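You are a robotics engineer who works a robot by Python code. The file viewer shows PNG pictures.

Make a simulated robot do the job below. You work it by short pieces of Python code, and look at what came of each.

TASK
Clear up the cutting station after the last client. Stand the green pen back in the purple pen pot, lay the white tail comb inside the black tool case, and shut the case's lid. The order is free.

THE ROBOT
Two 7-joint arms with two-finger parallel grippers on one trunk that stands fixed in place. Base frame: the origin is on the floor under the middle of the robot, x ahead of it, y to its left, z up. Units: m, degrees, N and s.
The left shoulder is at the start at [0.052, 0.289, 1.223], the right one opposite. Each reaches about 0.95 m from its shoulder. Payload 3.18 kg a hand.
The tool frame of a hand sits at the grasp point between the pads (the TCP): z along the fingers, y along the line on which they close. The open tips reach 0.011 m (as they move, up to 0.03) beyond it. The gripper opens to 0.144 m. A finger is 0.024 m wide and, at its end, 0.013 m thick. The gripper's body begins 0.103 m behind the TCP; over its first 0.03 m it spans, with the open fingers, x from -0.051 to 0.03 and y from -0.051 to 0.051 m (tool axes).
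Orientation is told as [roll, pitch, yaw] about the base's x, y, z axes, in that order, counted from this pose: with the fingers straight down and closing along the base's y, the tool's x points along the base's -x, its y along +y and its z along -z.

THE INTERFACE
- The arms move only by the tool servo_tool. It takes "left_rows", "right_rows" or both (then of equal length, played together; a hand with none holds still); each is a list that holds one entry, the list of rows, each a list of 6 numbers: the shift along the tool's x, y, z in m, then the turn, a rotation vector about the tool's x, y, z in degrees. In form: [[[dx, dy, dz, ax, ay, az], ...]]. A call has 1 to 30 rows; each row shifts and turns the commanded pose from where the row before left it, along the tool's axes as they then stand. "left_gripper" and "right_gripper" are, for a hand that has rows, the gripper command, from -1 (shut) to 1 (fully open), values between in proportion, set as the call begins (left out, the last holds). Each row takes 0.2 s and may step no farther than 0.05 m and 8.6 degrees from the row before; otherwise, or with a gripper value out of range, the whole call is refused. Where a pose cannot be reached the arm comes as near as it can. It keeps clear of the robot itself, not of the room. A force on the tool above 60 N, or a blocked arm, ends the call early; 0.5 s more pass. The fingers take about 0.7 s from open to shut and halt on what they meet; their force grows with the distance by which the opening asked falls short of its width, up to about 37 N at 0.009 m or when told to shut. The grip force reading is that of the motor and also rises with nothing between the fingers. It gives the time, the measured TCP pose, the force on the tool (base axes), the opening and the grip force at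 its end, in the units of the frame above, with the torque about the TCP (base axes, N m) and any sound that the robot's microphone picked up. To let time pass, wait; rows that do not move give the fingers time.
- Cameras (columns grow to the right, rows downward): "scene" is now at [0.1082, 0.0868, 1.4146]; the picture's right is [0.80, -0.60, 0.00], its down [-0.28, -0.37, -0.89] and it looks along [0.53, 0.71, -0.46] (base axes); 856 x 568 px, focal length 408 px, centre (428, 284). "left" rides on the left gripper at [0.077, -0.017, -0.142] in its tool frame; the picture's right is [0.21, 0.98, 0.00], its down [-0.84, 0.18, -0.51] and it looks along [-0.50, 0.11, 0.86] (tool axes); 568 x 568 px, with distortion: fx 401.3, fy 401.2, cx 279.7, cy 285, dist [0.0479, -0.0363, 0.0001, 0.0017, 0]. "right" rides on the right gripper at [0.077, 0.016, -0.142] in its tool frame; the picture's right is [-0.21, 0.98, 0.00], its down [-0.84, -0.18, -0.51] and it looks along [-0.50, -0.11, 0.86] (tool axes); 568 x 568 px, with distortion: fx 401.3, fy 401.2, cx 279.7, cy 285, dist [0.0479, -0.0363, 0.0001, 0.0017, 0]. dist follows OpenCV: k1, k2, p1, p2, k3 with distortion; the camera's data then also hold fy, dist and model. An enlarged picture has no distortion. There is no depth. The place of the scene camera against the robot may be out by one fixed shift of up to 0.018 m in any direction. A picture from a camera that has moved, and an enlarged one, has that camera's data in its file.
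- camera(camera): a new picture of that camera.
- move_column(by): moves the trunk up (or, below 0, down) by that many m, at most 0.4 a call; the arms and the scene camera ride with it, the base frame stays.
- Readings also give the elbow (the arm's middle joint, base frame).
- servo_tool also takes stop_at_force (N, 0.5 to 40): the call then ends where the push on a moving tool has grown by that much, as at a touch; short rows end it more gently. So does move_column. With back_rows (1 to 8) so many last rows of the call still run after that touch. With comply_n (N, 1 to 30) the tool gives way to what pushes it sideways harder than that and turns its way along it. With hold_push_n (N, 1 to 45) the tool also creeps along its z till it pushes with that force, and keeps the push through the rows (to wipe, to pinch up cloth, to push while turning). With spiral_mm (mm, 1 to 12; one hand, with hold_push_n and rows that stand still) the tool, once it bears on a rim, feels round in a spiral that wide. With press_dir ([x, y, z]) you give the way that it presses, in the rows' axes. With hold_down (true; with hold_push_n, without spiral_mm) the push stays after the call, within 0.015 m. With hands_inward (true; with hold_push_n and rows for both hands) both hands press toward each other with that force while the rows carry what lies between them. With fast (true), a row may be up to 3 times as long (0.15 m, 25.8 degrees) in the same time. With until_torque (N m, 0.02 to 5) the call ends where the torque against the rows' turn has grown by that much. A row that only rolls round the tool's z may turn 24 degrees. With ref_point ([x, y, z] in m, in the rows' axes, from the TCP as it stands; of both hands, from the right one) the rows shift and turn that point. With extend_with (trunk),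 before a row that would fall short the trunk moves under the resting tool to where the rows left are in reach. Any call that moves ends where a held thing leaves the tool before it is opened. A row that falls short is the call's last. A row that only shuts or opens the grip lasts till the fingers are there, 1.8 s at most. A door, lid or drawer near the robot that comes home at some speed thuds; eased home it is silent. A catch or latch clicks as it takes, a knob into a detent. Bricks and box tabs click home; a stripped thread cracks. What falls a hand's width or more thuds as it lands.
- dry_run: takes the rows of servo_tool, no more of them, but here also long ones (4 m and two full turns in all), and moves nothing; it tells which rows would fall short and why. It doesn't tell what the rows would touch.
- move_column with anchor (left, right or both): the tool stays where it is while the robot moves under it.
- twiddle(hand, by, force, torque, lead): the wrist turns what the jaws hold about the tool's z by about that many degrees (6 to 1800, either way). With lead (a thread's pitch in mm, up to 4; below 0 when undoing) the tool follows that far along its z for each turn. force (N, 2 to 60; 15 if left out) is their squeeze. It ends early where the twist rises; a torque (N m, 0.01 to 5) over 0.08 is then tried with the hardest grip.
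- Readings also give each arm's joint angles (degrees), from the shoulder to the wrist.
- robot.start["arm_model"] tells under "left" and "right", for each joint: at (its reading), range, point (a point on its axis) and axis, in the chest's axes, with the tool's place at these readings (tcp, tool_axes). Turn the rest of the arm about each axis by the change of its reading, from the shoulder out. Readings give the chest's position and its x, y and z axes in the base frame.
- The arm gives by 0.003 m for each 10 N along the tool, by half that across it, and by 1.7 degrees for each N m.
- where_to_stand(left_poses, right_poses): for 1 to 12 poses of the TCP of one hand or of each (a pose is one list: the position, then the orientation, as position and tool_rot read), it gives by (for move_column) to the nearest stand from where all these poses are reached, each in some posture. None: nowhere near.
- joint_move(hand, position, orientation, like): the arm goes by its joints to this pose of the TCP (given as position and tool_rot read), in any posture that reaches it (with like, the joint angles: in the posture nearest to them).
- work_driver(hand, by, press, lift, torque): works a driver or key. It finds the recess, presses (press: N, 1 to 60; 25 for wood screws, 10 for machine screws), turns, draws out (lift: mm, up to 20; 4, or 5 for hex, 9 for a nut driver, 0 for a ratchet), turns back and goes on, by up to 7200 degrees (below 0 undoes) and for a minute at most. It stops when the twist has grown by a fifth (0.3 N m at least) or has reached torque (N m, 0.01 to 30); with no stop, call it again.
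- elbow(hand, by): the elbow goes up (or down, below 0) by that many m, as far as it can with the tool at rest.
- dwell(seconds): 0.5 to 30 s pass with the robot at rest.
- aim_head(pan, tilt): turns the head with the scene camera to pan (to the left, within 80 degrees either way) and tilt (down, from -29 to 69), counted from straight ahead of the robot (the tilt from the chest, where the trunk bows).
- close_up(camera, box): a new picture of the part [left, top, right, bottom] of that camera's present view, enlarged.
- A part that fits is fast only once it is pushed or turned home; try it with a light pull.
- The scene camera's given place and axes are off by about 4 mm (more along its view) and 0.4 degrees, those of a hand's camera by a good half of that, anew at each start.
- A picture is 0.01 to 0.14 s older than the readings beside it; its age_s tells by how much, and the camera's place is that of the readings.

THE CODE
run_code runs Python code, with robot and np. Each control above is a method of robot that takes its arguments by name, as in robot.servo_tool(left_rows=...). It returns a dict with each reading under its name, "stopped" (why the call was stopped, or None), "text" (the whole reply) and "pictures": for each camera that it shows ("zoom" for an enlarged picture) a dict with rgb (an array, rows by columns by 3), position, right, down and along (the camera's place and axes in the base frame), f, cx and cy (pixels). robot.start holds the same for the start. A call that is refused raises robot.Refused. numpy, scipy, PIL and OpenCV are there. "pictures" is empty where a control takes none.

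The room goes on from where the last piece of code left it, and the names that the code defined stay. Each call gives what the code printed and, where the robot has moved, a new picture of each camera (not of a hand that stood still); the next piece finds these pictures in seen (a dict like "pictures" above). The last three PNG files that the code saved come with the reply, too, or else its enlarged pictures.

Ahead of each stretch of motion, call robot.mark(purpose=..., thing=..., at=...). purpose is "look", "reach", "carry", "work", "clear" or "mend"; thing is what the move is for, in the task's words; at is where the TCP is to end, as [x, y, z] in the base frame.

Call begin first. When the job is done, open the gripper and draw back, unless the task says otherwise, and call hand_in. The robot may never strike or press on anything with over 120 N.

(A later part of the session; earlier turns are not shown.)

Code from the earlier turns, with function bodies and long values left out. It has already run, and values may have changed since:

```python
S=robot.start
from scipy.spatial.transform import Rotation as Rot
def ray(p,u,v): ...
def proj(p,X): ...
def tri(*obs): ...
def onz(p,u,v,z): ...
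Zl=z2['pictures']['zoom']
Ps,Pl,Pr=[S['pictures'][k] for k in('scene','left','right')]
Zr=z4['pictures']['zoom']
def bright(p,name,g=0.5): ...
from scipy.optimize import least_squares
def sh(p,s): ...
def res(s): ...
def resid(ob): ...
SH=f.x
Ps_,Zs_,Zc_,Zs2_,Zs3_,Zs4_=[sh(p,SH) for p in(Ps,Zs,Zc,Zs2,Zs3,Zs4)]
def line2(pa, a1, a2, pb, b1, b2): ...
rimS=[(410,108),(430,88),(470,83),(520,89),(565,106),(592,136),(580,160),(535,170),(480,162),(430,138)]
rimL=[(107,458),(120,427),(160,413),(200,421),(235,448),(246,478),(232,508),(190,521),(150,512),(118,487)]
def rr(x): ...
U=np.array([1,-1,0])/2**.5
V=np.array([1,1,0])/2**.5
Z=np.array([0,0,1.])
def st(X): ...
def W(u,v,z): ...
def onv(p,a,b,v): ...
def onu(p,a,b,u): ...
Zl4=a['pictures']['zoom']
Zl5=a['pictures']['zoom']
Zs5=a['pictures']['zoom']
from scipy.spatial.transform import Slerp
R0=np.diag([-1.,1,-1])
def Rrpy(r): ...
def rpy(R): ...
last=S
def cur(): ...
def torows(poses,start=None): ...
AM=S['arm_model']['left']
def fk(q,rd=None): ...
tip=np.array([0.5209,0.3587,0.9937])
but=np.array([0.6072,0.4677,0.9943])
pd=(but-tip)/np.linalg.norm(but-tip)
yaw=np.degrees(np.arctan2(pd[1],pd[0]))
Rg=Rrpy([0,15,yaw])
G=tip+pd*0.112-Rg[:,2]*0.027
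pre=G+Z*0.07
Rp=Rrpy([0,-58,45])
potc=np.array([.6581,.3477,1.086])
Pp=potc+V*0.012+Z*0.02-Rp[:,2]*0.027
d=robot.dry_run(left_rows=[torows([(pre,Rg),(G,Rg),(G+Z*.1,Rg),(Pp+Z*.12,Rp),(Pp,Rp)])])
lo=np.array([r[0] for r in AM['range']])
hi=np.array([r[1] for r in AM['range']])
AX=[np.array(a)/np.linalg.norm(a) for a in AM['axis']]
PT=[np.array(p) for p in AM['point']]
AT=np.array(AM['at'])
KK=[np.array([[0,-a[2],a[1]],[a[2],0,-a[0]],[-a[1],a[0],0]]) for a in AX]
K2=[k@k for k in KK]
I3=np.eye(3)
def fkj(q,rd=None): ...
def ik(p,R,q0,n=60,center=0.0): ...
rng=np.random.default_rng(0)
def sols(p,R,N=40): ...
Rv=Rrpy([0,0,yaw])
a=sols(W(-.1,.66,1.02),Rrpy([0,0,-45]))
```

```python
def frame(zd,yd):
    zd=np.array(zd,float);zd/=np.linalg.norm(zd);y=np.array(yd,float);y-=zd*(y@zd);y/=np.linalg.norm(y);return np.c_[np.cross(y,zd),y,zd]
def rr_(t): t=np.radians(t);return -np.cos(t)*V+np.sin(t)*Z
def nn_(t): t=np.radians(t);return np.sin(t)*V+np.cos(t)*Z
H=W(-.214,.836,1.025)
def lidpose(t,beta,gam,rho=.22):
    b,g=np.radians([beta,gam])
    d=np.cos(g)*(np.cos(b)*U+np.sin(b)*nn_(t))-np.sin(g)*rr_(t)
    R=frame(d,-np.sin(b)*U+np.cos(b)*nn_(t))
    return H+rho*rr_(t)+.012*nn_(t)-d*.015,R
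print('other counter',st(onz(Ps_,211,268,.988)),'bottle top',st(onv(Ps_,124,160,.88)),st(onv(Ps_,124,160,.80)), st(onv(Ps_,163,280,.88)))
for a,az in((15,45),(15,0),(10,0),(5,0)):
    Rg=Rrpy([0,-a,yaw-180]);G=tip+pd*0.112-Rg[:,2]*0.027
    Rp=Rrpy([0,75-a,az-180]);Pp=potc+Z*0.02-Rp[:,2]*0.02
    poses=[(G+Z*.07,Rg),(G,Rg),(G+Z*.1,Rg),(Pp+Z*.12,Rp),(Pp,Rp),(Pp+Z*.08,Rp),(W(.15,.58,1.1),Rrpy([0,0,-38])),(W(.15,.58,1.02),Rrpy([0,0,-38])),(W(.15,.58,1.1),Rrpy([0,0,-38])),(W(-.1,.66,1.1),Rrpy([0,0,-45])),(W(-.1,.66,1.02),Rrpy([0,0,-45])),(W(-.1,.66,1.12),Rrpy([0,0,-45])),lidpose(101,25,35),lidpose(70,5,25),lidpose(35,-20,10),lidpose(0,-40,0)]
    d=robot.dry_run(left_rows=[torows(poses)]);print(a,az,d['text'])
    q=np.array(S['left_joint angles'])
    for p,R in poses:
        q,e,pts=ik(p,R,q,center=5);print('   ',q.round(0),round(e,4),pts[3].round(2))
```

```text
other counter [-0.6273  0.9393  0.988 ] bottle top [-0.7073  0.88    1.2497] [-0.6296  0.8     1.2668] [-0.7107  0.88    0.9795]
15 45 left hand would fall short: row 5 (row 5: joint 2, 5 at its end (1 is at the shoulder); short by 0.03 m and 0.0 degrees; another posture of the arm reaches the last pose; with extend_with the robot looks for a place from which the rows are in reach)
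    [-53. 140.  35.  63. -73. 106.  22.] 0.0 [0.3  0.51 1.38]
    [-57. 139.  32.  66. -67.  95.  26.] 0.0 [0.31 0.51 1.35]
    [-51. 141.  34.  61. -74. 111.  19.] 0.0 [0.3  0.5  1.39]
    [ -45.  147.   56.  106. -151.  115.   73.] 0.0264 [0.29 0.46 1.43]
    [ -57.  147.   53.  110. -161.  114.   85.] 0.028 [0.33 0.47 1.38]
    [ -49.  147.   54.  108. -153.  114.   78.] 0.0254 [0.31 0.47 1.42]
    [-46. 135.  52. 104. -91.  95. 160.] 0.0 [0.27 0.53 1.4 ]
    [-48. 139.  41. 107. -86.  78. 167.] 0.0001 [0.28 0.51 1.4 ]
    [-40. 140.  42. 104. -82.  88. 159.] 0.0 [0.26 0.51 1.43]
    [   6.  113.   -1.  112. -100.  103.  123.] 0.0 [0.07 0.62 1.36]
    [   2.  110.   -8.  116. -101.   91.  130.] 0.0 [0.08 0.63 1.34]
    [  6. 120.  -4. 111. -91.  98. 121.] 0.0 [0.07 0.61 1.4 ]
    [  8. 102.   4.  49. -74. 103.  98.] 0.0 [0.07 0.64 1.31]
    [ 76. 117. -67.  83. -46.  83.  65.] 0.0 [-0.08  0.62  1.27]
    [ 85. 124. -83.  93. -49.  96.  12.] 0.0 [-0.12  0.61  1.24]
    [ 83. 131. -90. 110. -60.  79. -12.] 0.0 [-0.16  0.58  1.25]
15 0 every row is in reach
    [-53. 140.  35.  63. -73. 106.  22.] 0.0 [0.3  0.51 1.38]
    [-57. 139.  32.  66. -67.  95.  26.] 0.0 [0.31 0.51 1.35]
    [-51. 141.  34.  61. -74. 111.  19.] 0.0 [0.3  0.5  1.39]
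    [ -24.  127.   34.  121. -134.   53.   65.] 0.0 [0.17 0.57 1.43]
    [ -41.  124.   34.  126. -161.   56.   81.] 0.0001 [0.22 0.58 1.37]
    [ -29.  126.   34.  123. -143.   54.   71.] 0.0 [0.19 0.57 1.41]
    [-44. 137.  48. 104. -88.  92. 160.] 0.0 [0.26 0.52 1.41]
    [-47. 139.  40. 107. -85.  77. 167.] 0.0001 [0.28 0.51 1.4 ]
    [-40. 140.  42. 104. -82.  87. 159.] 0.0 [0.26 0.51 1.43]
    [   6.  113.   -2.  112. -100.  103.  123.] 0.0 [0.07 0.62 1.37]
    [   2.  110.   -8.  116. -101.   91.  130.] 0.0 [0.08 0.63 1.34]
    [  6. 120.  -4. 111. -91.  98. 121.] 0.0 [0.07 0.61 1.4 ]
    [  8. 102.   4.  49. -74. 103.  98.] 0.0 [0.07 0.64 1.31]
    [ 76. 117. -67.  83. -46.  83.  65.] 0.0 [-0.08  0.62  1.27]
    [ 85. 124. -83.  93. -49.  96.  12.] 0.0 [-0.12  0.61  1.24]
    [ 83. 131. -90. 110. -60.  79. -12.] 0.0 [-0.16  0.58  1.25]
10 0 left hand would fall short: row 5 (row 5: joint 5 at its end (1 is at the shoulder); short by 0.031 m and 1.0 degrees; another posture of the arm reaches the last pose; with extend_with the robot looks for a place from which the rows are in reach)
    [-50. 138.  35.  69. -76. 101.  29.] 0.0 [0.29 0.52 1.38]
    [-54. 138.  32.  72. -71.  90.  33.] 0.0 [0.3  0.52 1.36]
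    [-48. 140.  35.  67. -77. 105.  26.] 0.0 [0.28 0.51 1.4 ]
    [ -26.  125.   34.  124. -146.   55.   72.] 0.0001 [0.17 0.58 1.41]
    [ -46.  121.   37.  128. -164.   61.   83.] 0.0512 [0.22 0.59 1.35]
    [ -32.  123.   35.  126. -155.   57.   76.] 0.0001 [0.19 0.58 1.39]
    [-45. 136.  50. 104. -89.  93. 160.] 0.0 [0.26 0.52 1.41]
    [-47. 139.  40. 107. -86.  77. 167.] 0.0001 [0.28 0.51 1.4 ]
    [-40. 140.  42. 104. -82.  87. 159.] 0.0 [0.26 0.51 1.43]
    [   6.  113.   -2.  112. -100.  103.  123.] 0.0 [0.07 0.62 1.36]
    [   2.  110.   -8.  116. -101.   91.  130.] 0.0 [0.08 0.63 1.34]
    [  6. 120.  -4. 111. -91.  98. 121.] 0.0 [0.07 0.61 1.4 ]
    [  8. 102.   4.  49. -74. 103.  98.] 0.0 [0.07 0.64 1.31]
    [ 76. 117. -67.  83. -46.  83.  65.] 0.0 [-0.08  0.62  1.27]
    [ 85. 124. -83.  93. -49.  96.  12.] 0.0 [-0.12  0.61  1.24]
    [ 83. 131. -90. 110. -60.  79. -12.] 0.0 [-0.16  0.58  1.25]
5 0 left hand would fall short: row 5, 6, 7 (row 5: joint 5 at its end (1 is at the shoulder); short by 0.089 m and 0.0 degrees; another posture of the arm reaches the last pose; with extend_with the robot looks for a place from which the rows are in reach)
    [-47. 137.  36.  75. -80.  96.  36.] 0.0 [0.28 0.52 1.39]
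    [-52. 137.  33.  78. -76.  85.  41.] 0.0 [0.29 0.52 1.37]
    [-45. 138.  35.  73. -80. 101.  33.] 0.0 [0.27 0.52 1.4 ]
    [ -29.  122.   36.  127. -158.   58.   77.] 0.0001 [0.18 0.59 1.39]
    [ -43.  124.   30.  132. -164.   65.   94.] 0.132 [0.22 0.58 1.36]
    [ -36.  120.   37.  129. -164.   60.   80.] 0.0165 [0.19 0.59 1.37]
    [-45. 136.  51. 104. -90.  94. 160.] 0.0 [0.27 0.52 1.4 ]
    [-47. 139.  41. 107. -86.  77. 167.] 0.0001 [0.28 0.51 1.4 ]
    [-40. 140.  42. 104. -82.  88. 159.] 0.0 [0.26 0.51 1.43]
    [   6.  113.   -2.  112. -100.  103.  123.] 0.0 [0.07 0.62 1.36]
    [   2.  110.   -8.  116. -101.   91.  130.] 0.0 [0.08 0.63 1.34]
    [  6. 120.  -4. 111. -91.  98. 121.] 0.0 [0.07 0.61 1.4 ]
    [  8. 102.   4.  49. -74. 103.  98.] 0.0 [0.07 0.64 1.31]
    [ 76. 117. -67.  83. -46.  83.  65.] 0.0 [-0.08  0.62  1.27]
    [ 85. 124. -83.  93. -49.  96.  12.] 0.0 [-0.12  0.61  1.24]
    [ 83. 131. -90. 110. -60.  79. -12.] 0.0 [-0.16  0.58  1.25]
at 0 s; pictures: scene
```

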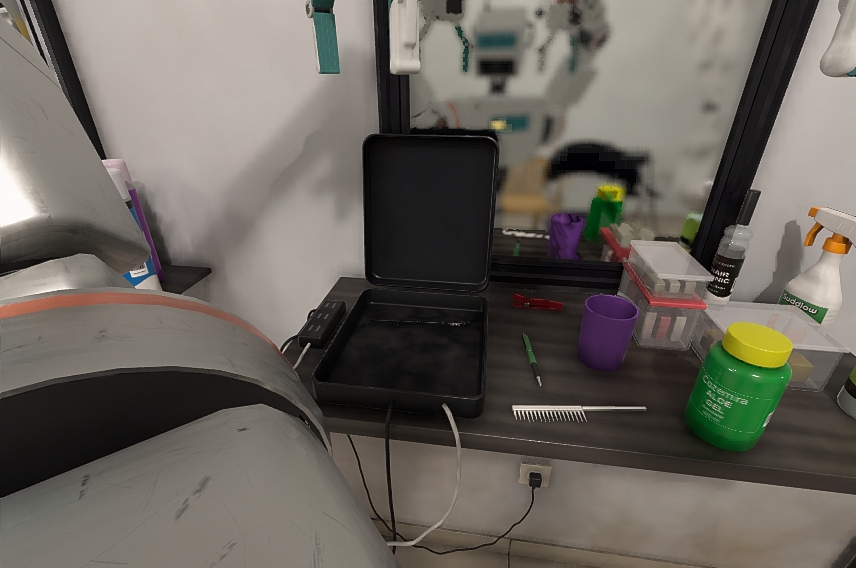

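```python
def ease(n,ramp=3):
    w=np.array([min(1,(i+.7)/ramp,(n-i-.3)/ramp) for i in range(n)]);return np.cumsum(w)/w.sum()
def lin(p1,R1,n=None,start=None,step=.03,deg=7,ramp=3):
    p0,Ra=start if start is not None else cur()
    ang=np.degrees(Rot.from_matrix(Ra.T@R1).magnitude())
    n=n or int(np.ceil(max(np.linalg.norm(p1-p0)/step,ang/deg)))+ramp
    sl=Slerp([0,1],Rot.from_matrix([Ra,R1]))
    return [(p0+(p1-p0)*s,sl(min(s,1)).as_matrix()) for s in ease(n,ramp)]
def gcmd(w): return float(w/.144*2-1)
def go(poses,**kw):
    global last
    last=robot.servo_tool(left_rows=[torows(poses)],**kw);show();return last
def show():
    print({k:last[k] for k in('stopped','clock','left_position','left_tool_rot','left_ft_force','left_torque','left_opening','left_grip_force','left_joint angles','left_elbow','chest position')})
    ex=[k for k in last if k not in S]
    if ex: print({k:last[k] for k in ex})
Rg=Rrpy([0,-17,yaw-180]);G=tip+pd*0.112-Rg[:,2]*0.027
pre=G+Z*.07-pd*.035
ps=lin(pre,Rg,deg=7.5);print(len(ps),robot.dry_run(left_rows=[torows(ps)])['text'])
robot.mark(purpose='reach',thing='green pen',at=G.round(3).tolist())
go(ps,left_gripper=gcmd(.036));print(last['text'])
```

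```text
21 every row is in reach
{'stopped': None, 'clock': 4.7, 'left_position': [0.5717, 0.4274, 1.0895], 'left_tool_rot': [-0.2, -17.1, -128.2], 'left_ft_force': [0.3, 0.0, -0.1], 'left_torque': [-0.01, 0.0, 0.0], 'left_opening': 0.0359, 'left_grip_force': 0.1, 'left_joint angles': [-52.3, 136.1, 40.0, 70.5, -76.6, 106.6, 28.2], 'left_elbow': [0.2867, 0.5258, 1.373], 'chest position': [0.0324, -0.0008, 1.2235]}
{"left joints allow a turn about the tool's z of": [200.0, -150.0]}
clock: 4.7
left_position: [0.5717, 0.4274, 1.0895]
left_tool_rot: [-0.2, -17.1, -128.2]
left_ft_force: [0.3, 0.0, -0.1]
left_torque: [-0.01, 0.0, 0.0]
left_opening: 0.0359
left_grip_force: 0.1
left_joint angles: [-52.3, 136.1, 40.0, 70.5, -76.6, 106.6, 28.2]
left_elbow: [0.2867, 0.5258, 1.373]
right_position: [0.3394, 0.0444, 1.4164]
right_tool_rot: [0.1, 0.0, -0.1]
right_ft_force: [0.0, 1.0, 0.2]
right_torque: [-0.01, -0.01, 0.05]
right_opening: 0.1437
right_grip_force: 0.1
right_joint angles: [148.6, -1.1, -91.8, 65.0, -88.1, 140.3, -158.8]
right_elbow: [0.2438, -0.2507, 1.5324]
left joints allow a turn about the tool's z of: [200.0, -150.0]
trunk travel left (down, up): [-0.303, 0.067]
chest position: [0.0324, -0.0008, 1.2235]
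chest axes: [[1.0, 0.0, -0.0098], [0.0, 1.0, 0.0001], [0.0098, -0.0001, 1.0]]
head pan, tilt: [53.2, 27.6]
at 5 s; pictures: scene, left
```

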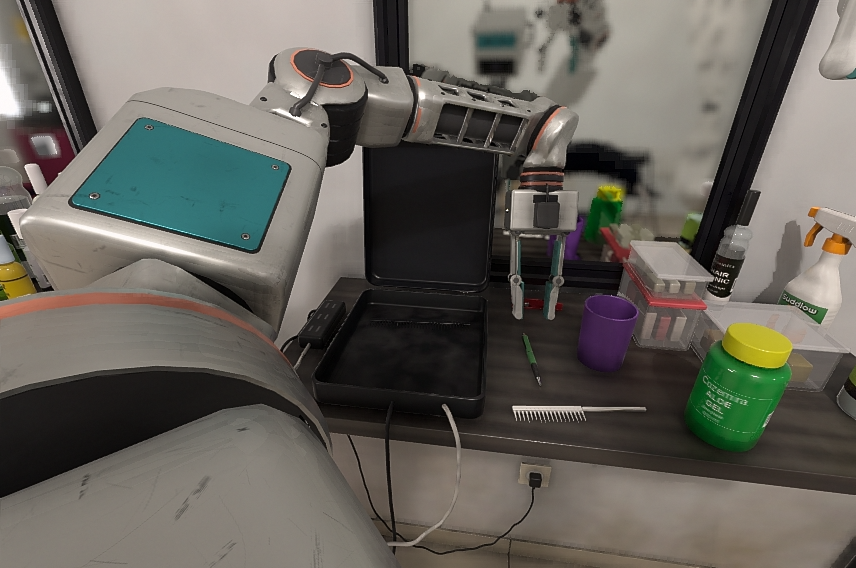

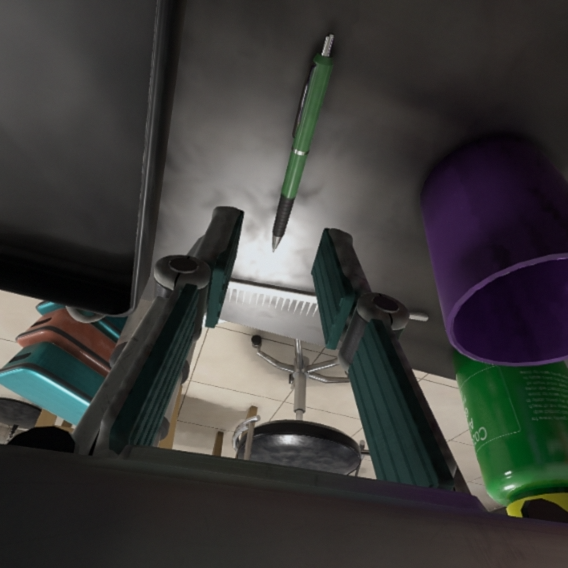

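```python
L1=seen['left'];S1=sh(seen['scene'],SH)
a=robot.close_up(camera='left',box=[170,20,450,300]);La=a['pictures']['zoom'];bright(La,'a.png',.7)
a=robot.close_up(camera='scene',box=[460,280,620,390]);Sa=sh(a['pictures']['zoom'],SH);bright(Sa,'b.png',.7)
a=robot.close_up(camera='scene',box=[440,130,640,263]);Sb=sh(a['pictures']['zoom'],SH);bright(Sb,'c.png',.7)
```

```text
at 5 s; pictures: a.png, b.png, c.png
```

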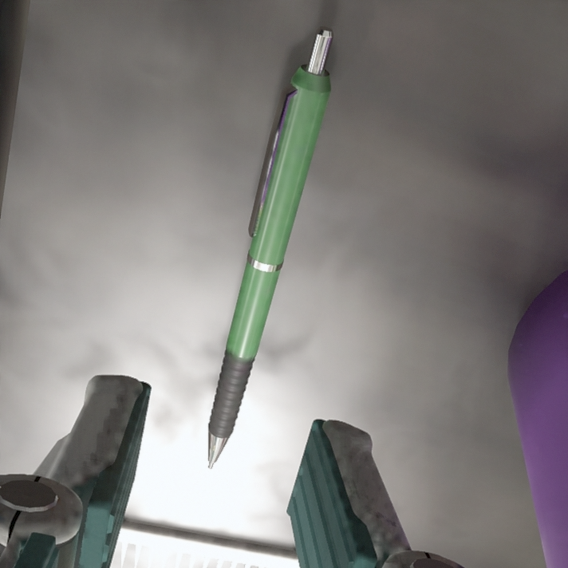

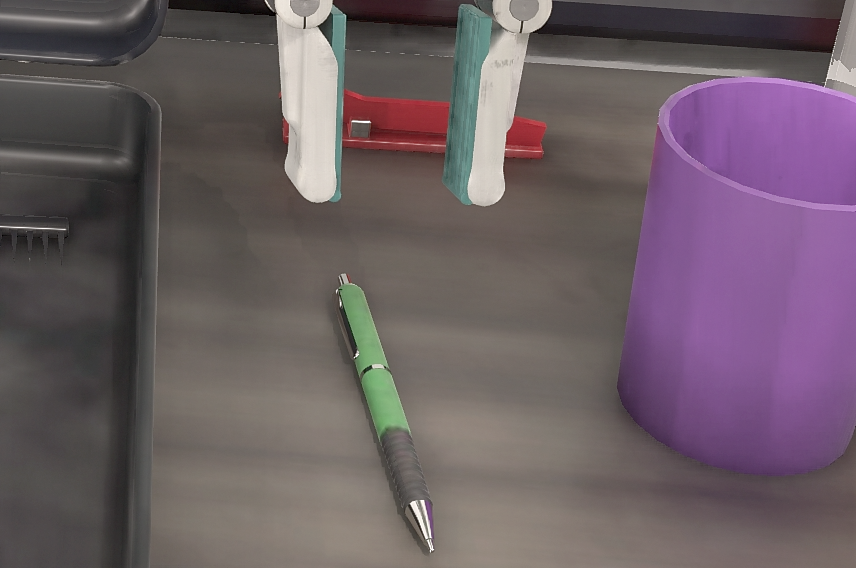

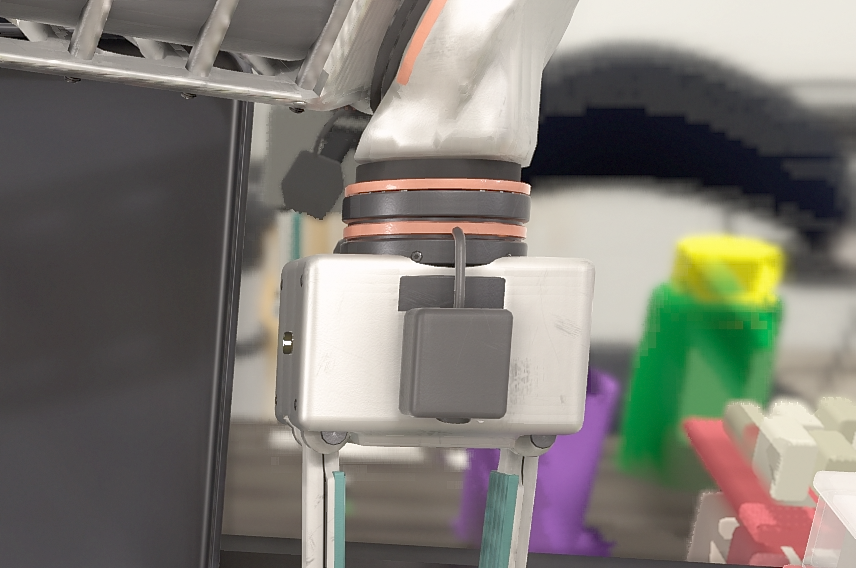

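```python
p,R=cur()
print('tip',tri((La,210,468),(Zl,253,191),(Zr,392,283),(Sa,432,553)),onz(La,210,468,.9935))
print('but',tri((La,325,33),(Zl,414,348),(Sa,343,276)),onz(La,325,33,.9935))
print('ring',tri((La,264,265),(Zl,352,286),(Sa,375,369)))
def tool(X): p,R=cur();return R.T@(np.array(X)-p)
def on_tool(pic,a,b,ax,val):
    p,R=cur();o,d=ray(pic,a,b);o=R.T@(o-p);d=R.T@d;return o+d*(val-o[ax])/d[ax]
print('L tip near',on_tool(La,150,385,0,.012),'R tip near',on_tool(La,315,421,0,.012),'R far',on_tool(La,288,512,0,-.012))
print('scene',on_tool(Sa,338,201,0,-.012),on_tool(Sa,468,205,0,-.012),on_tool(Sa,445,183,0,.012))
print(tool(tri((La,315,421),(Sa,445,183))[0]),tool(tri((La,288,512),(Sa,466,204))[0]))
print('pen width',np.linalg.norm(onz(La,247,258,.9935)-onz(La,282,266,.9935)))
print('pen in tool',tool(onz(La,210,468,.9935)),tool(onz(La,325,33,.9935)))
print('body end',np.linalg.norm(onz(La,312,85,.9935)-onz(La,210,468,.9935)))
```

```text
tip (array([0.5235, 0.3597, 0.9894]), [0.0017, 0.0019, 0.0016, 0.0006]) [0.5274 0.3634 0.9935]
but (array([0.6109, 0.469 , 0.9899]), [0.0011, 0.0018, 0.0017]) [0.6122 0.4704 0.9935]
ring (array([0.5743, 0.4242, 0.9923]), [0.0015, 0.002, 0.0017])
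L tip near [ 0.012  -0.0186  0.0282] R tip near [0.012  0.0182 0.0265] R far [-0.012   0.0183  0.0277]
scene [-0.012  -0.0202  0.0249] [-0.012   0.0185  0.0255] [0.012  0.0177 0.0251]
[0.0125 0.0179 0.0252] [-0.0109  0.018   0.0255]
pen width 0.009924093197736787
pen in tool [-0.046   0.0052  0.1146] [0.0845 0.0055 0.0744]
body end 0.12548297159351904
at 5 s; pictures: none, as the robot has not moved
```

```python
tip=onz(La,210,468,.990);but=onz(La,325,33,.990);pd=(but-tip)/np.linalg.norm(but-tip);print(tip,but,np.linalg.norm(but-tip))
yaw=np.degrees(np.arctan2(pd[1],pd[0]));Rg=Rrpy([0,-17,yaw-180])
G=tip+pd*0.106-Rg[:,2]*0.027-Rg[:,1]*.0005;G[2]=1.0205
robot.mark(purpose='reach',thing='green pen',at=[float(G[0]),float(G[1]),1.015])
go(lin(G,Rg,n=6),left_gripper=gcmd(.026))
go([(G-Z*.001*i,Rg) for i in range(1,10)],stop_at_force=2.0)
a=robot.close_up(camera='scene',box=[480,310,600,390]);bright(a['pictures']['zoom'],'a.png',.7)
```

```text
[0.5257 0.3607 0.99  ] [0.6119 0.4695 0.99  ] 0.1387922670470864
{'stopped': None, 'clock': 6.5, 'left_position': [0.5975, 0.4478, 1.0195], 'left_tool_rot': [0.0, -17.2, -128.5], 'left_ft_force': [0.1, 0.6, -0.6], 'left_torque': [0.01, 0.01, 0.05], 'left_opening': 0.0261, 'left_grip_force': 0.1, 'left_joint angles': [-62.0, 137.8, 39.9, 62.4, -73.5, 101.0, 24.0], 'left_elbow': [0.3158, 0.5137, 1.331], 'chest position': [0.0323, -0.0007, 1.2235]}
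{"left joints allow a turn about the tool's z of": [190.0, -150.0]}
{'stopped': None, 'clock': 8.7, 'left_position': [0.5948, 0.4513, 1.0122], 'left_tool_rot': [0.2, -16.6, -128.5], 'left_ft_force': [1.7, -0.3, 0.0], 'left_torque': [-0.03, -0.01, 0.01], 'left_opening': 0.0261, 'left_grip_force': 0.1, 'left_joint angles': [-62.1, 137.1, 39.7, 63.7, -73.6, 99.2, 25.1], 'left_elbow': [0.3118, 0.5231, 1.3295], 'chest position': [0.0324, -0.0007, 1.2235]}
{"left joints allow a turn about the tool's z of": [190.0, -150.0]}
at 9 s; pictures: scene, left, a.png
```

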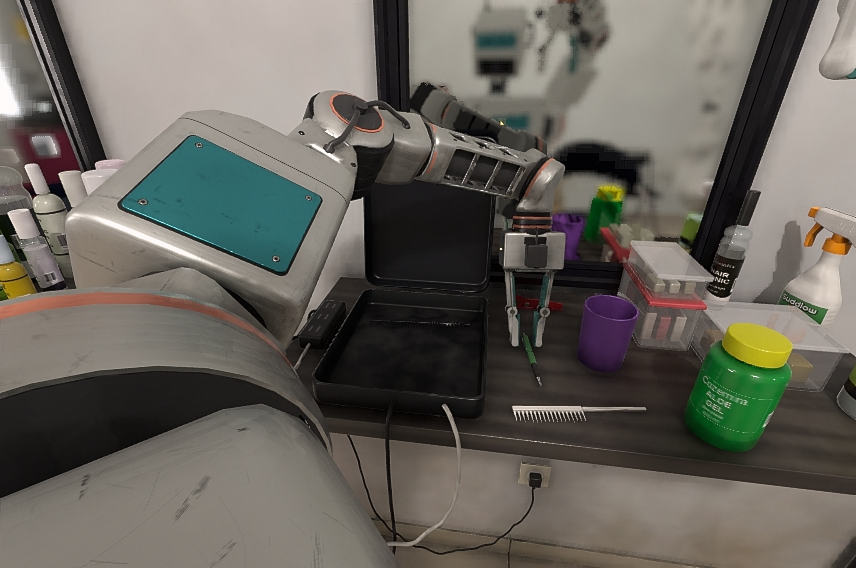

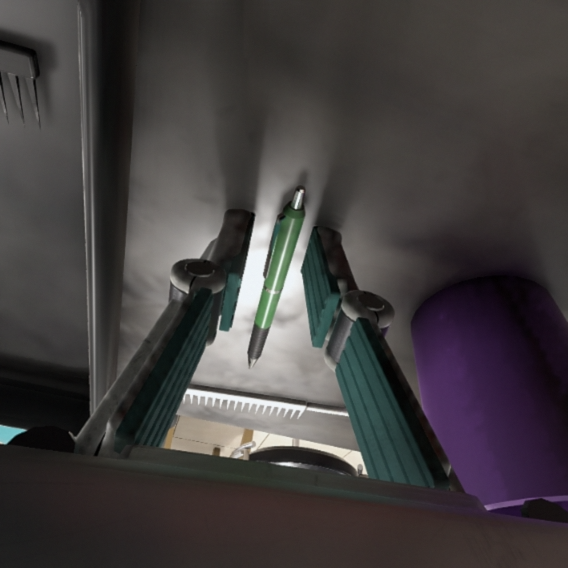

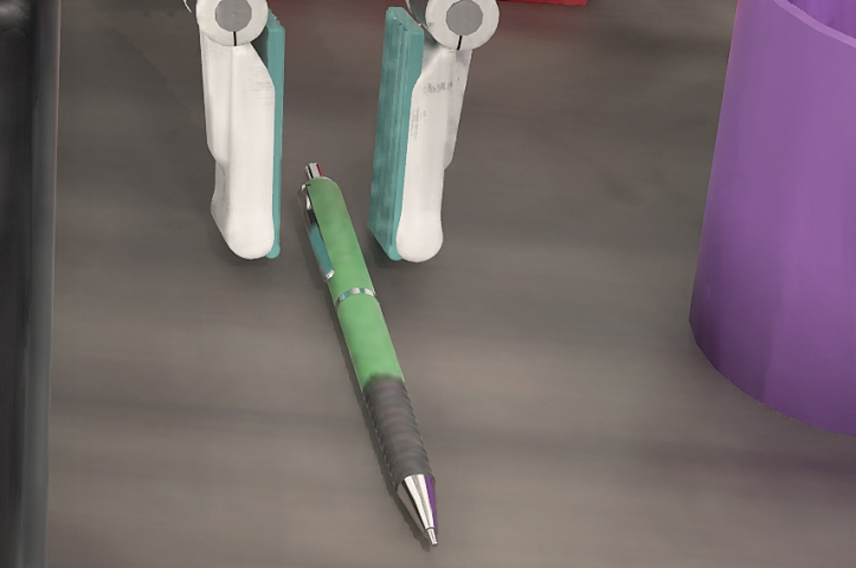

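```python
Sc=sh(a['pictures']['zoom'],SH)
a=robot.close_up(camera='left',box=[180,175,380,375]);Lb=a['pictures']['zoom'];bright(Lb,'a.png',.6)
print(G)
r=robot.camera(camera='left');print(r.keys())
```

```text
[0.5961 0.4503 1.0205]
dict_keys(['stopped', 'text', 'taken', 'pictures'])
at 9 s; pictures: a.png
```

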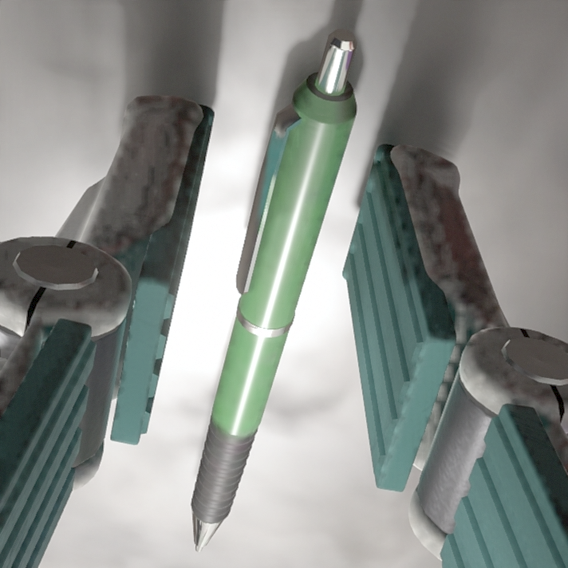

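```python
print('tip',tri((Lb,197,549),(Sc,434,544)),tri((Lb,197,549),(La,210,468)))
print('but',tri((Lb,342,40),(Sc,313,166)),tri((Lb,342,40),(La,325,33)))
print('ring',tri((Lb,262,332),(Sc,356,292)))
print('R low corner',tri((Lb,378,148),(Sc,369,226)),'R high corner',tri((Lb,343,276),(Sc,392,259)))
print(tool(tri((Lb,378,148),(Sc,369,226))[0]),tool(tri((Lb,343,276),(Sc,392,259))[0]))
```

```text
tip (array([0.5249, 0.3617, 0.9889]), [0.0005, 0.0005]) (array([0.5235, 0.3589, 0.987 ]), [0.0009, 0.0009])
but (array([0.6114, 0.471 , 0.9895]), [0.0, 0.0]) (array([0.6111, 0.4689, 0.9867]), [0.0007, 0.0007])
ring (array([0.5751, 0.4259, 0.9935]), [0.0002, 0.0002])
R low corner (array([0.6071, 0.4486, 0.9856]), [0.0001, 0.0001]) R high corner (array([0.5933, 0.4309, 0.992 ]), [0.0003, 0.0003])
[0.0129 0.0112 0.0239] [-0.0104  0.0114  0.0242]
at 9 s; pictures: none, as the robot has not moved
```

```python
p,R=cur()
go([(p-Z*.0008,R),(p-Z*.0016,R),(p-Z*.0016,R),(p-Z*.0016,R)],left_gripper=gcmd(.004))
a=robot.close_up(camera='scene',box=[480,310,600,390]);bright(a['pictures']['zoom'],'a.png',.7)
```

```text
{'stopped': None, 'clock': 10.1, 'left_position': [0.5948, 0.4513, 1.0119], 'left_tool_rot': [0.3, -16.7, -128.5], 'left_ft_force': [-0.3, 0.7, 3.2], 'left_torque': [0.02, 0.01, -0.01], 'left_opening': 0.0122, 'left_grip_force': 24.2, 'left_joint angles': [-62.2, 137.1, 39.7, 63.6, -73.5, 99.2, 25.0], 'left_elbow': [0.3107, 0.5226, 1.3305], 'chest position': [0.0322, -0.0008, 1.2235]}
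{'left_mean force': [-0.13, -0.06, 2.42], 'right_mean force': [-0.06, 0.31, -0.59], "left joints allow a turn about the tool's z of": [200.0, -150.0]}
at 10 s; pictures: scene, left, a.png
```

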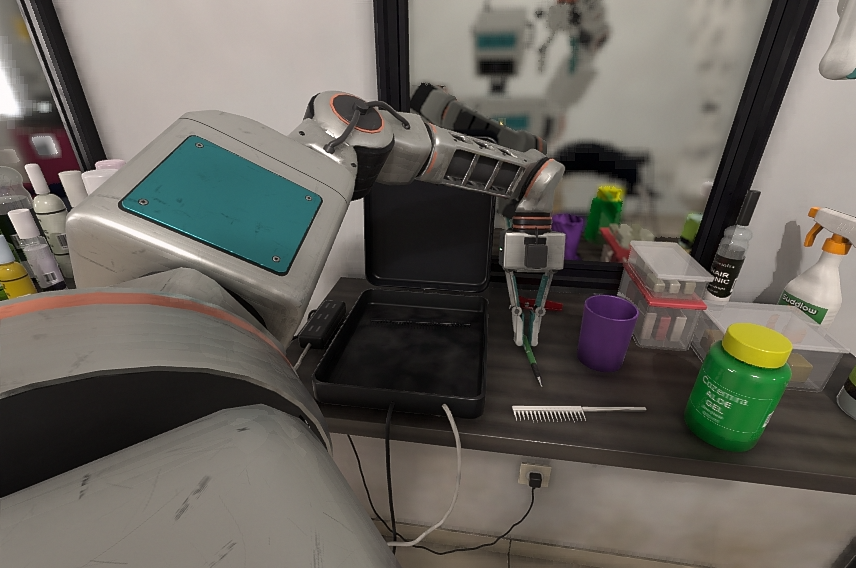

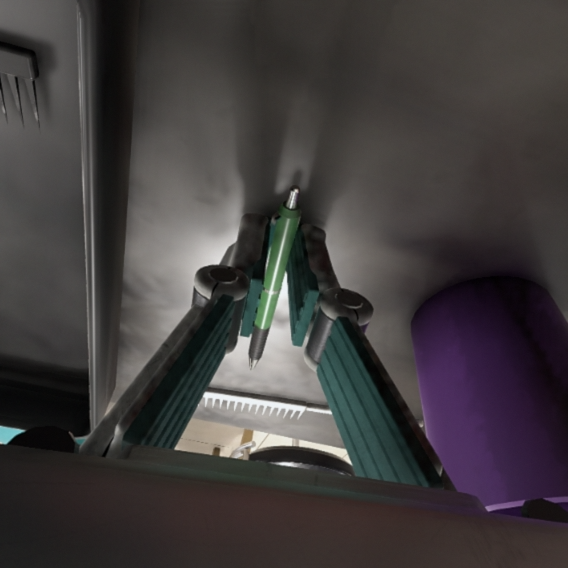

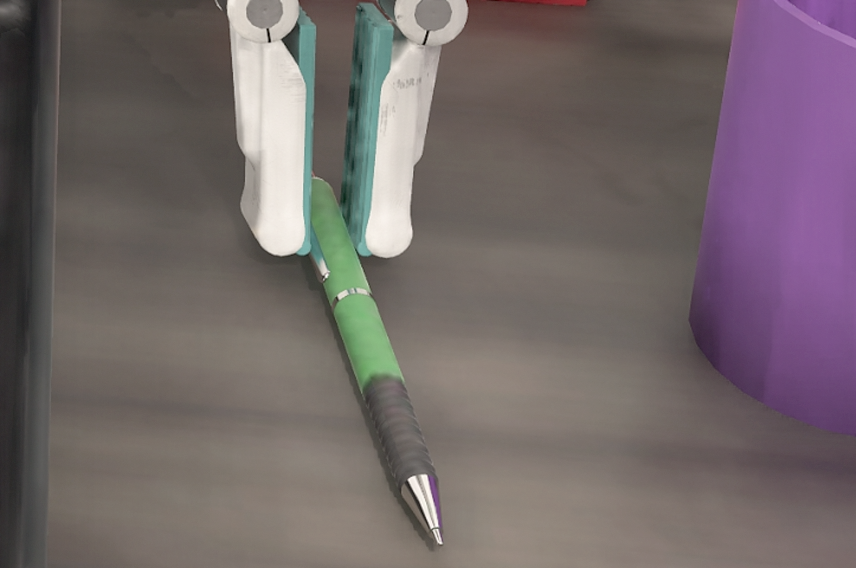

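```python
ZT=.984
tipT=tool([.5252,.361,.989]);butT=tool([.611,.471,.989]);print(tipT,butT)
rimL1=[(446,325),(458,297),(490,274),(530,260),(560,256),(455,347),(490,362),(530,364),(560,360)]
def rr(x):
    r=[]
    for p,pts in((Zs_,rimS),(Zl,rimL),(L1,rimL1)):
        for u,v in pts: r.append(np.linalg.norm(onz(p,u,v,x[2])[:2]-x[:2])-x[3])
    return r
f=least_squares(rr,[.65,.33,1.08,.04]);print('pot',f.x,np.abs(f.fun).max());potc=f.x[:3]
def bez(P,s):
    P=[np.array(p,float) for p in P]
    while len(P)>1:P=[a+(b-a)*s for a,b in zip(P[:-1],P[1:])]
    return P[0]
def sm(x): x=np.clip(x,0,1);return x*x*(3-2*x)
az=10;Rp=Rrpy([0,58,az-180]);A=np.array([np.cos(np.radians(az)),np.sin(np.radians(az)),0])
tipOver=np.r_[potc[:2],potc[2]+.025]-A*.005;Pover=tipOver-Rp@tipT
tipIn=np.r_[potc[:2],ZT+.010]-A*.018;Pin=tipIn-Rp@tipT
p0,Ra=cur();sl=Slerp([0,1],Rot.from_matrix([Ra,Rp]))
ps=[(bez([p0,p0+Z*.12,Pover+(p0-Pover)*[.5,.5,0],Pover],s),sl(np.clip((s-.1)/.9,0,1)).as_matrix()) for s in ease(16)]
for p,R in ps:
    t=p+R@tipT;print(p,t,np.linalg.norm((t-potc)[:2]).round(3))
rows=np.array(torows(ps));print(np.linalg.norm(rows[:,:3],axis=1).max(),np.linalg.norm(rows[:,3:],axis=1).max())
print(Pin,'low finger corner',Pin+Rp@[-.012,0,.026])
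print(robot.dry_run(left_rows=[torows(ps+[(Pin,Rp)])])['text'])
```

```text
[-0.1026  0.0015  0.0547] [0.031  0.0003 0.0146]
pot [0.6625 0.3495 1.0829 0.0396] 0.0037079702128578126
[0.5948 0.4513 1.0181] [0.5252 0.361  0.9952] 0.138
[0.5952 0.4508 1.0331] [0.5256 0.3605 1.0102] 0.137
[0.5964 0.449  1.0561] [0.526  0.3605 1.029 ] 0.137
[0.5988 0.4456 1.0805] [0.5271 0.3626 1.0418] 0.136
[0.6021 0.4409 1.1035] [0.5306 0.3641 1.0535] 0.133
[0.6063 0.435  1.1251] [0.5362 0.365  1.0642] 0.127
[0.6112 0.428  1.1449] [0.544  0.3652 1.0738] 0.12
[0.6168 0.4201 1.1629] [0.5538 0.3649 1.0822] 0.11
[0.623  0.4113 1.1789] [0.5654 0.364  1.0896] 0.098
[0.6297 0.4018 1.1927] [0.5787 0.3626 1.0958] 0.085
[0.6368 0.3917 1.2042] [0.5935 0.3606 1.1009] 0.07
[0.6442 0.3812 1.2132] [0.6095 0.3581 1.1046] 0.054
[0.6519 0.3703 1.2196] [0.6267 0.355  1.1071] 0.036
[0.6589 0.3604 1.2229] [0.6428 0.3518 1.108 ] 0.02
[0.6634 0.354  1.2238] [0.6533 0.3496 1.108 ] 0.009
[0.6652 0.3514 1.2239] [0.6576 0.3486 1.1079] 0.005
0.024757057760201203 6.95721571592159
[0.6524 0.3492 1.11  ] low finger corner [0.6679 0.3519 1.086 ]
every row is in reach
at 10 s; pictures: scene
```

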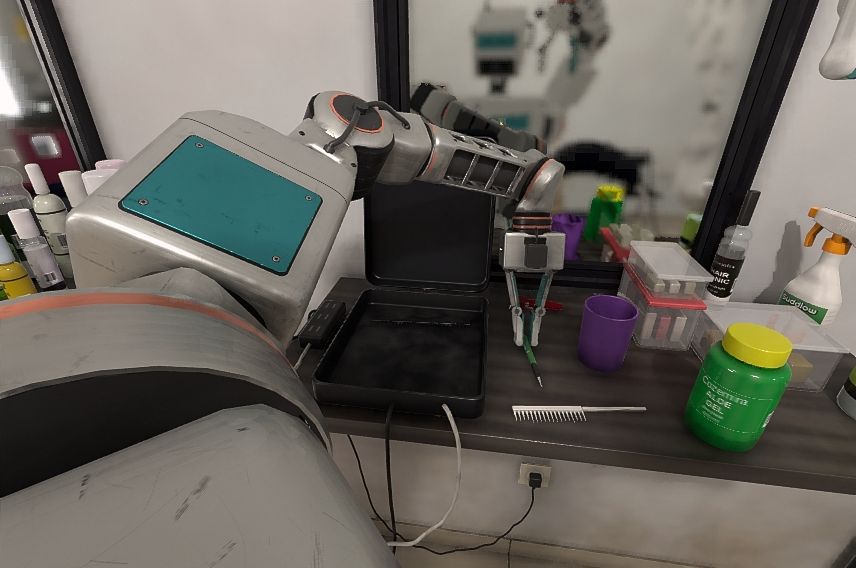

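```python
robot.mark(purpose='carry',thing='green pen',at=Pin.round(3).tolist())
go(ps)
a=robot.close_up(camera='scene',box=[500,180,720,380]);Sd=sh(a['pictures']['zoom'],SH);bright(Sd,'a.png',.8)
p,R=cur();print(proj(Sd,p+R@tipT),proj(Sd,p+R@butT),proj(last['pictures']['left'],p+R@tipT) if 'left' in last['pictures'] else None)
```

```text
{'stopped': None, 'clock': 13.8, 'left_position': [0.667, 0.3512, 1.2221], 'left_tool_rot': [-0.1, 57.9, -170.1], 'left_ft_force': [0.5, 0.5, 0.4], 'left_torque': [0.04, 0.04, -0.02], 'left_opening': 0.0122, 'left_grip_force': 24.2, 'left_joint angles': [-32.3, 133.5, 39.6, 115.7, -137.1, 63.5, 70.1], 'left_elbow': [0.2155, 0.5388, 1.4322], 'chest position': [0.0314, -0.0013, 1.2241]}
{"left joints allow a turn about the tool's z of": [260.0, -120.0]}
[442.6842 327.8934] [526.311   67.2239] None
at 14 s; pictures: scene, left, a.png
```

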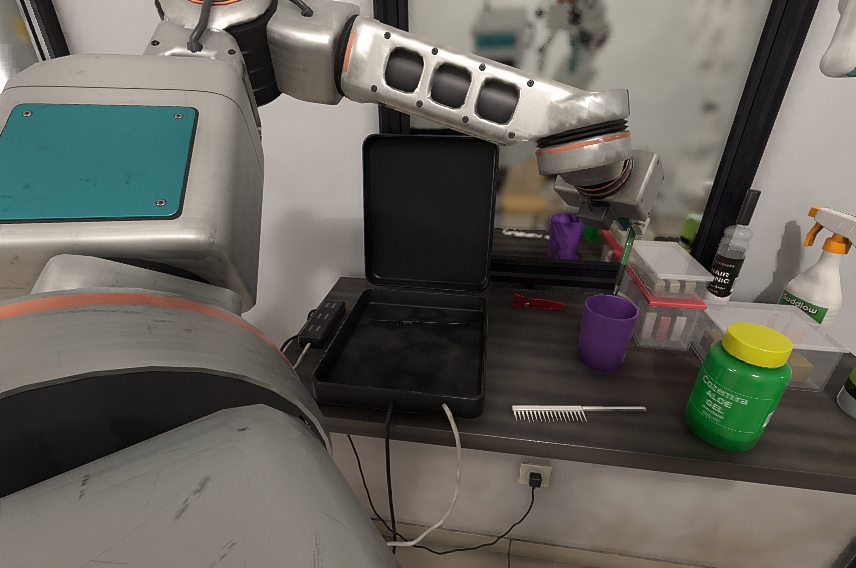

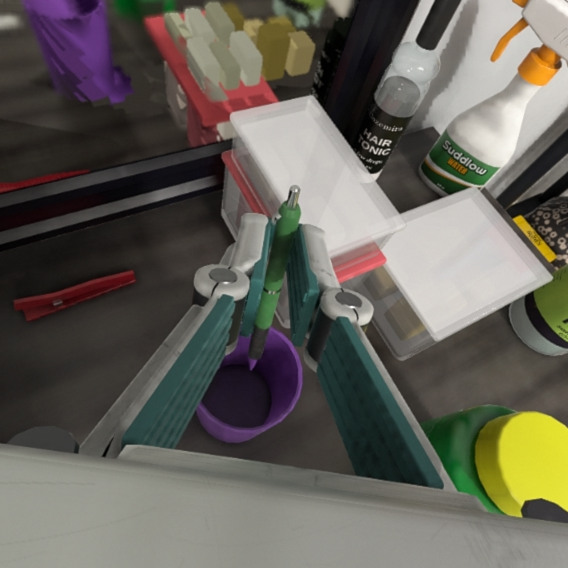

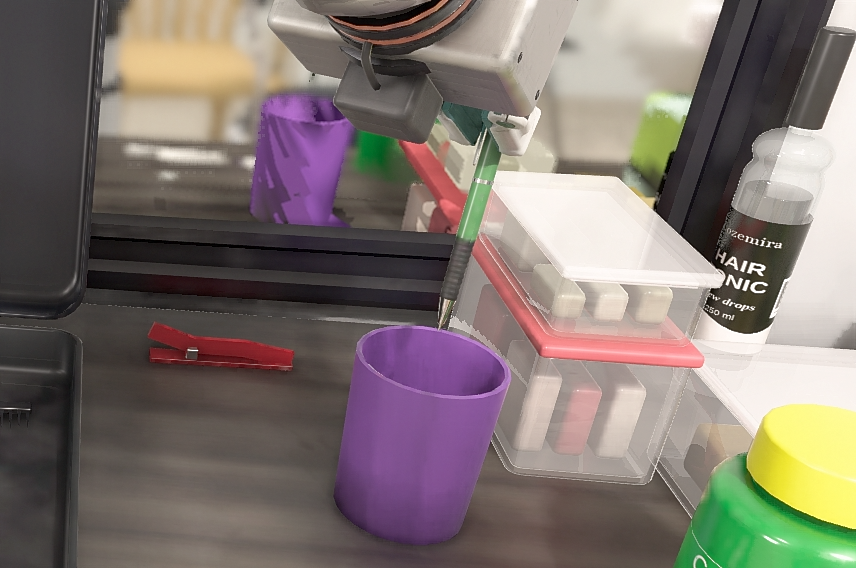

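```python
L2=seen['left'];print([np.linalg.norm(onz(L2,a,b,potc[2])[:2]-potc[:2]).round(4) for a,b in[(302,375),(280,332),(250,431),(200,405),(290,408)]],onz(L2,238,396,.99))
cmd=(Pover,Rp)
def go(poses,start=None,**kw):
    global last,cmd
    last=robot.servo_tool(left_rows=[torows(poses,start or cmd)],**kw);show()
    cmd=poses[-1] if last['stopped'] is None else cur()
    return last
ps=lin(Pin+Z*.003,Rp,n=8,start=cmd)
go(ps)
a=robot.close_up(camera='left',box=[150,170,420,440]);Lc=a['pictures']['zoom'];bright(Lc,'a.png',.6)
```

```text
[np.float64(0.0405), np.float64(0.0401), np.float64(0.0389), np.float64(0.0376), np.float64(0.039)] [0.6656 0.348  0.99  ]
{'stopped': None, 'clock': 15.9, 'left_position': [0.6537, 0.3495, 1.1095], 'left_tool_rot': [-0.2, 57.9, -170.2], 'left_ft_force': [-0.5, -0.8, -0.2], 'left_torque': [-0.01, 0.01, 0.03], 'left_opening': 0.0122, 'left_grip_force': 24.4, 'left_joint angles': [-43.6, 132.1, 36.5, 122.3, -158.0, 66.1, 85.8], 'left_elbow': [0.2474, 0.547, 1.3924], 'chest position': [0.0315, -0.0014, 1.2241]}
{"left joints allow a turn about the tool's z of": [280.0, -100.0]}
at 16 s; pictures: scene, left, a.png
```

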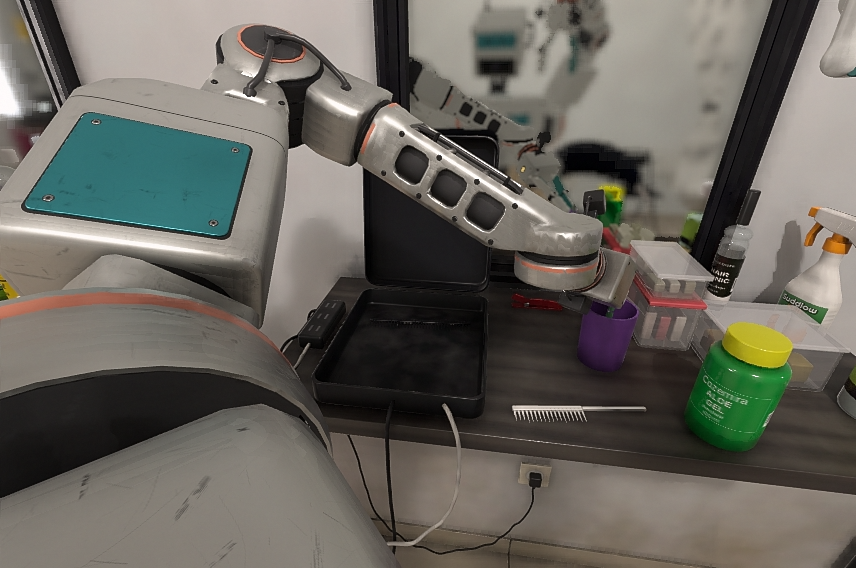

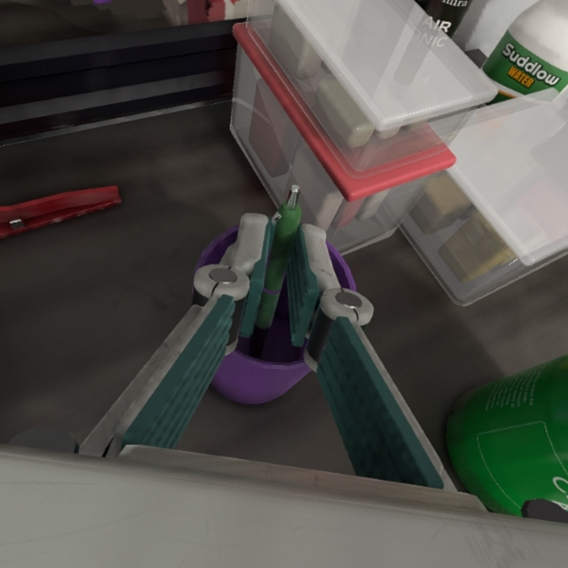

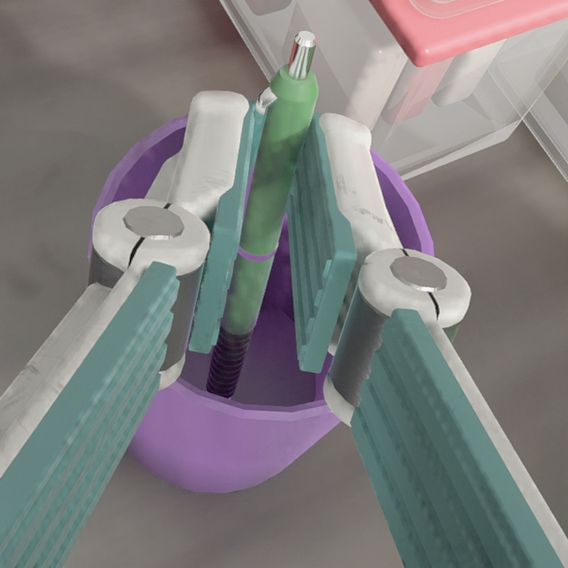

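```python
robot.mark(purpose='clear',thing='green pen',at=cmd[0].round(3).tolist())
go([cmd]*2,left_gripper=gcmd(.03))
for nm,(a_,b_) in dict(tail=((616,464),(51,273)),neck=((403,462),(143,185))).items(): print(nm,onz(Zs_,*a_,.988),onz(Zl,*b_,.988))
tail=(onz(Zs_,616,464,.988)+onz(Zl,51,273,.988))/2;neck=(onz(Zs_,403,462,.988)+onz(Zl,143,185,.988))/2
cd=(tail-neck)/np.linalg.norm(tail-neck);cyaw=np.degrees(np.arctan2(cd[1],cd[0]));print(cyaw)
Rc=Rrpy([0,0,cyaw]);Gc=neck+cd*.016;Gc[2]=1.011
prec=Gc+Z*.05
p0,Ra=cmd;sl=Slerp([0,1],Rot.from_matrix([Ra,Rc]))
ps=[(bez([p0,p0-Ra[:,2]*.07+Z*.03,prec+Z*.11,prec],s),sl(np.clip((s-.04)/.96,0,1)).as_matrix()) for s in ease(21)]
for p,R in ps:
    t=p+R[:,2]*.027;print(st(p),t[2].round(3),np.linalg.norm((t-potc)[:2]).round(3))
rows=np.array(torows(ps,cmd));print(np.linalg.norm(rows[:,:3],axis=1).max(),np.linalg.norm(rows[:,3:],axis=1).max())
print(robot.dry_run(left_rows=[torows(ps+[(Gc,Rc)],cmd)])['text'])
```

```text
{'stopped': None, 'clock': 16.8, 'left_position': [0.6536, 0.3494, 1.1094], 'left_tool_rot': [-0.1, 58.0, -170.1], 'left_ft_force': [-0.2, 0.0, 0.6], 'left_torque': [0.0, 0.01, -0.01], 'left_opening': 0.0305, 'left_grip_force': 0.1, 'left_joint angles': [-43.6, 132.2, 36.5, 122.3, -158.0, 66.1, 85.8], 'left_elbow': [0.2474, 0.547, 1.3924], 'chest position': [0.0314, -0.0014, 1.2241]}
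{'left_mean force': [0.03, 0.13, -0.01], 'right_mean force': [0.4, -0.11, 0.05], "left joints allow a turn about the tool's z of": [280.0, -100.0]}
tail [0.6078 0.243  0.988 ] [0.605  0.2391 0.988 ]
neck [0.5371 0.2972 0.988 ] [0.5332 0.2938 0.988 ]
-37.37730070974317
[0.2131 0.7064 1.1155] 1.101 0.011
[0.2102 0.7018 1.1213] 1.107 0.005
[0.206  0.6943 1.1296] 1.115 0.004
[0.2018 0.6857 1.1375] 1.122 0.014
[0.1983 0.677  1.144 ] 1.127 0.024
[0.1952 0.6683 1.1491] 1.132 0.034
[0.1927 0.6596 1.1527] 1.134 0.044
[0.1906 0.651  1.1548] 1.135 0.054
[0.189  0.6426 1.1554] 1.135 0.063
[0.1876 0.6345 1.1545] 1.133 0.073
[0.1867 0.6268 1.152 ] 1.13 0.082
[0.186  0.6196 1.1479] 1.125 0.09
[0.1855 0.613  1.1422] 1.118 0.098
[0.1852 0.6069 1.1349] 1.11 0.106
[0.1851 0.6017 1.126 ] 1.1 0.112
[0.1851 0.5972 1.1153] 1.089 0.118
[0.1852 0.5937 1.103 ] 1.076 0.123
[0.1852 0.5912 1.0889] 1.062 0.127
[0.1853 0.5899 1.0748] 1.048 0.13
[0.1853 0.5895 1.0651] 1.038 0.131
[0.1853 0.5895 1.061 ] 1.034 0.131
0.014283142314782778 7.860900292364523
every row is in reach
at 17 s; pictures: scene, left
```

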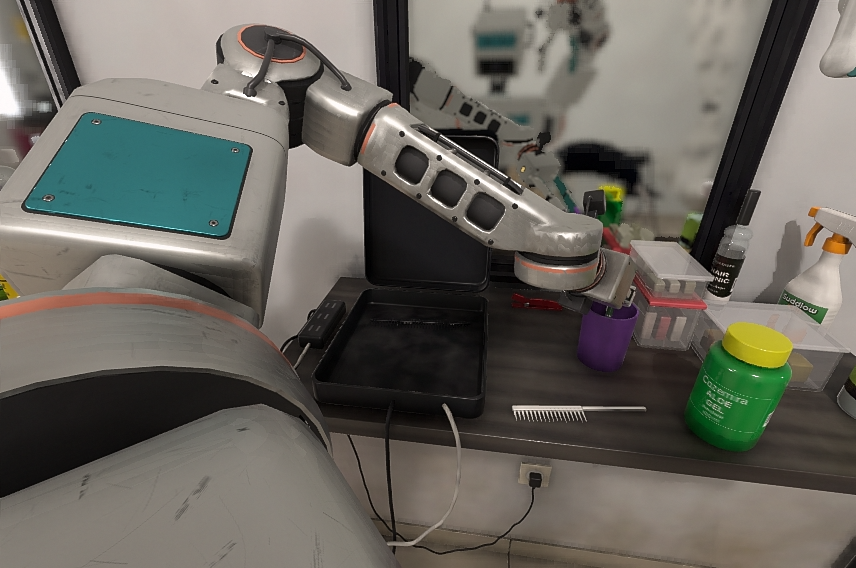

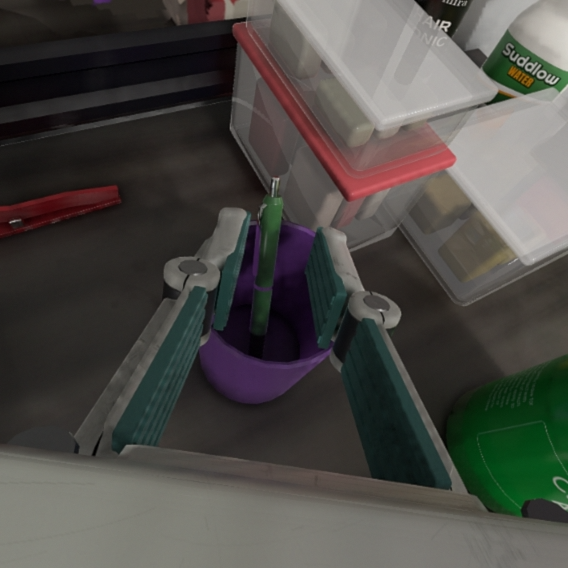

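```python
robot.mark(purpose='reach',thing='white tail comb',at=Gc.round(3).tolist())
go(ps)
a=robot.close_up(camera='left',box=[130,0,450,320]);Ld=a['pictures']['zoom'];bright(Ld,'a.png',1)
a=robot.close_up(camera='scene',box=[505,350,660,440]);Se=sh(a['pictures']['zoom'],SH);bright(Se,'b.png',1)
```

```text
{'stopped': None, 'clock': 21.5, 'left_position': [0.5496, 0.286, 1.0583], 'left_tool_rot': [0.2, 0.4, -37.3], 'left_ft_force': [0.0, -0.1, 0.2], 'left_torque': [0.03, 0.01, -0.04], 'left_opening': 0.0305, 'left_grip_force': 0.0, 'left_joint angles': [-59.3, 137.3, 61.8, 98.4, -99.0, 97.3, 161.8], 'left_elbow': [0.3045, 0.5155, 1.3528], 'chest position': [0.0322, 0.0005, 1.223]}
{"left joints allow a turn about the tool's z of": [330.0, -10.0]}
at 22 s; pictures: scene, left, a.png, b.png
```

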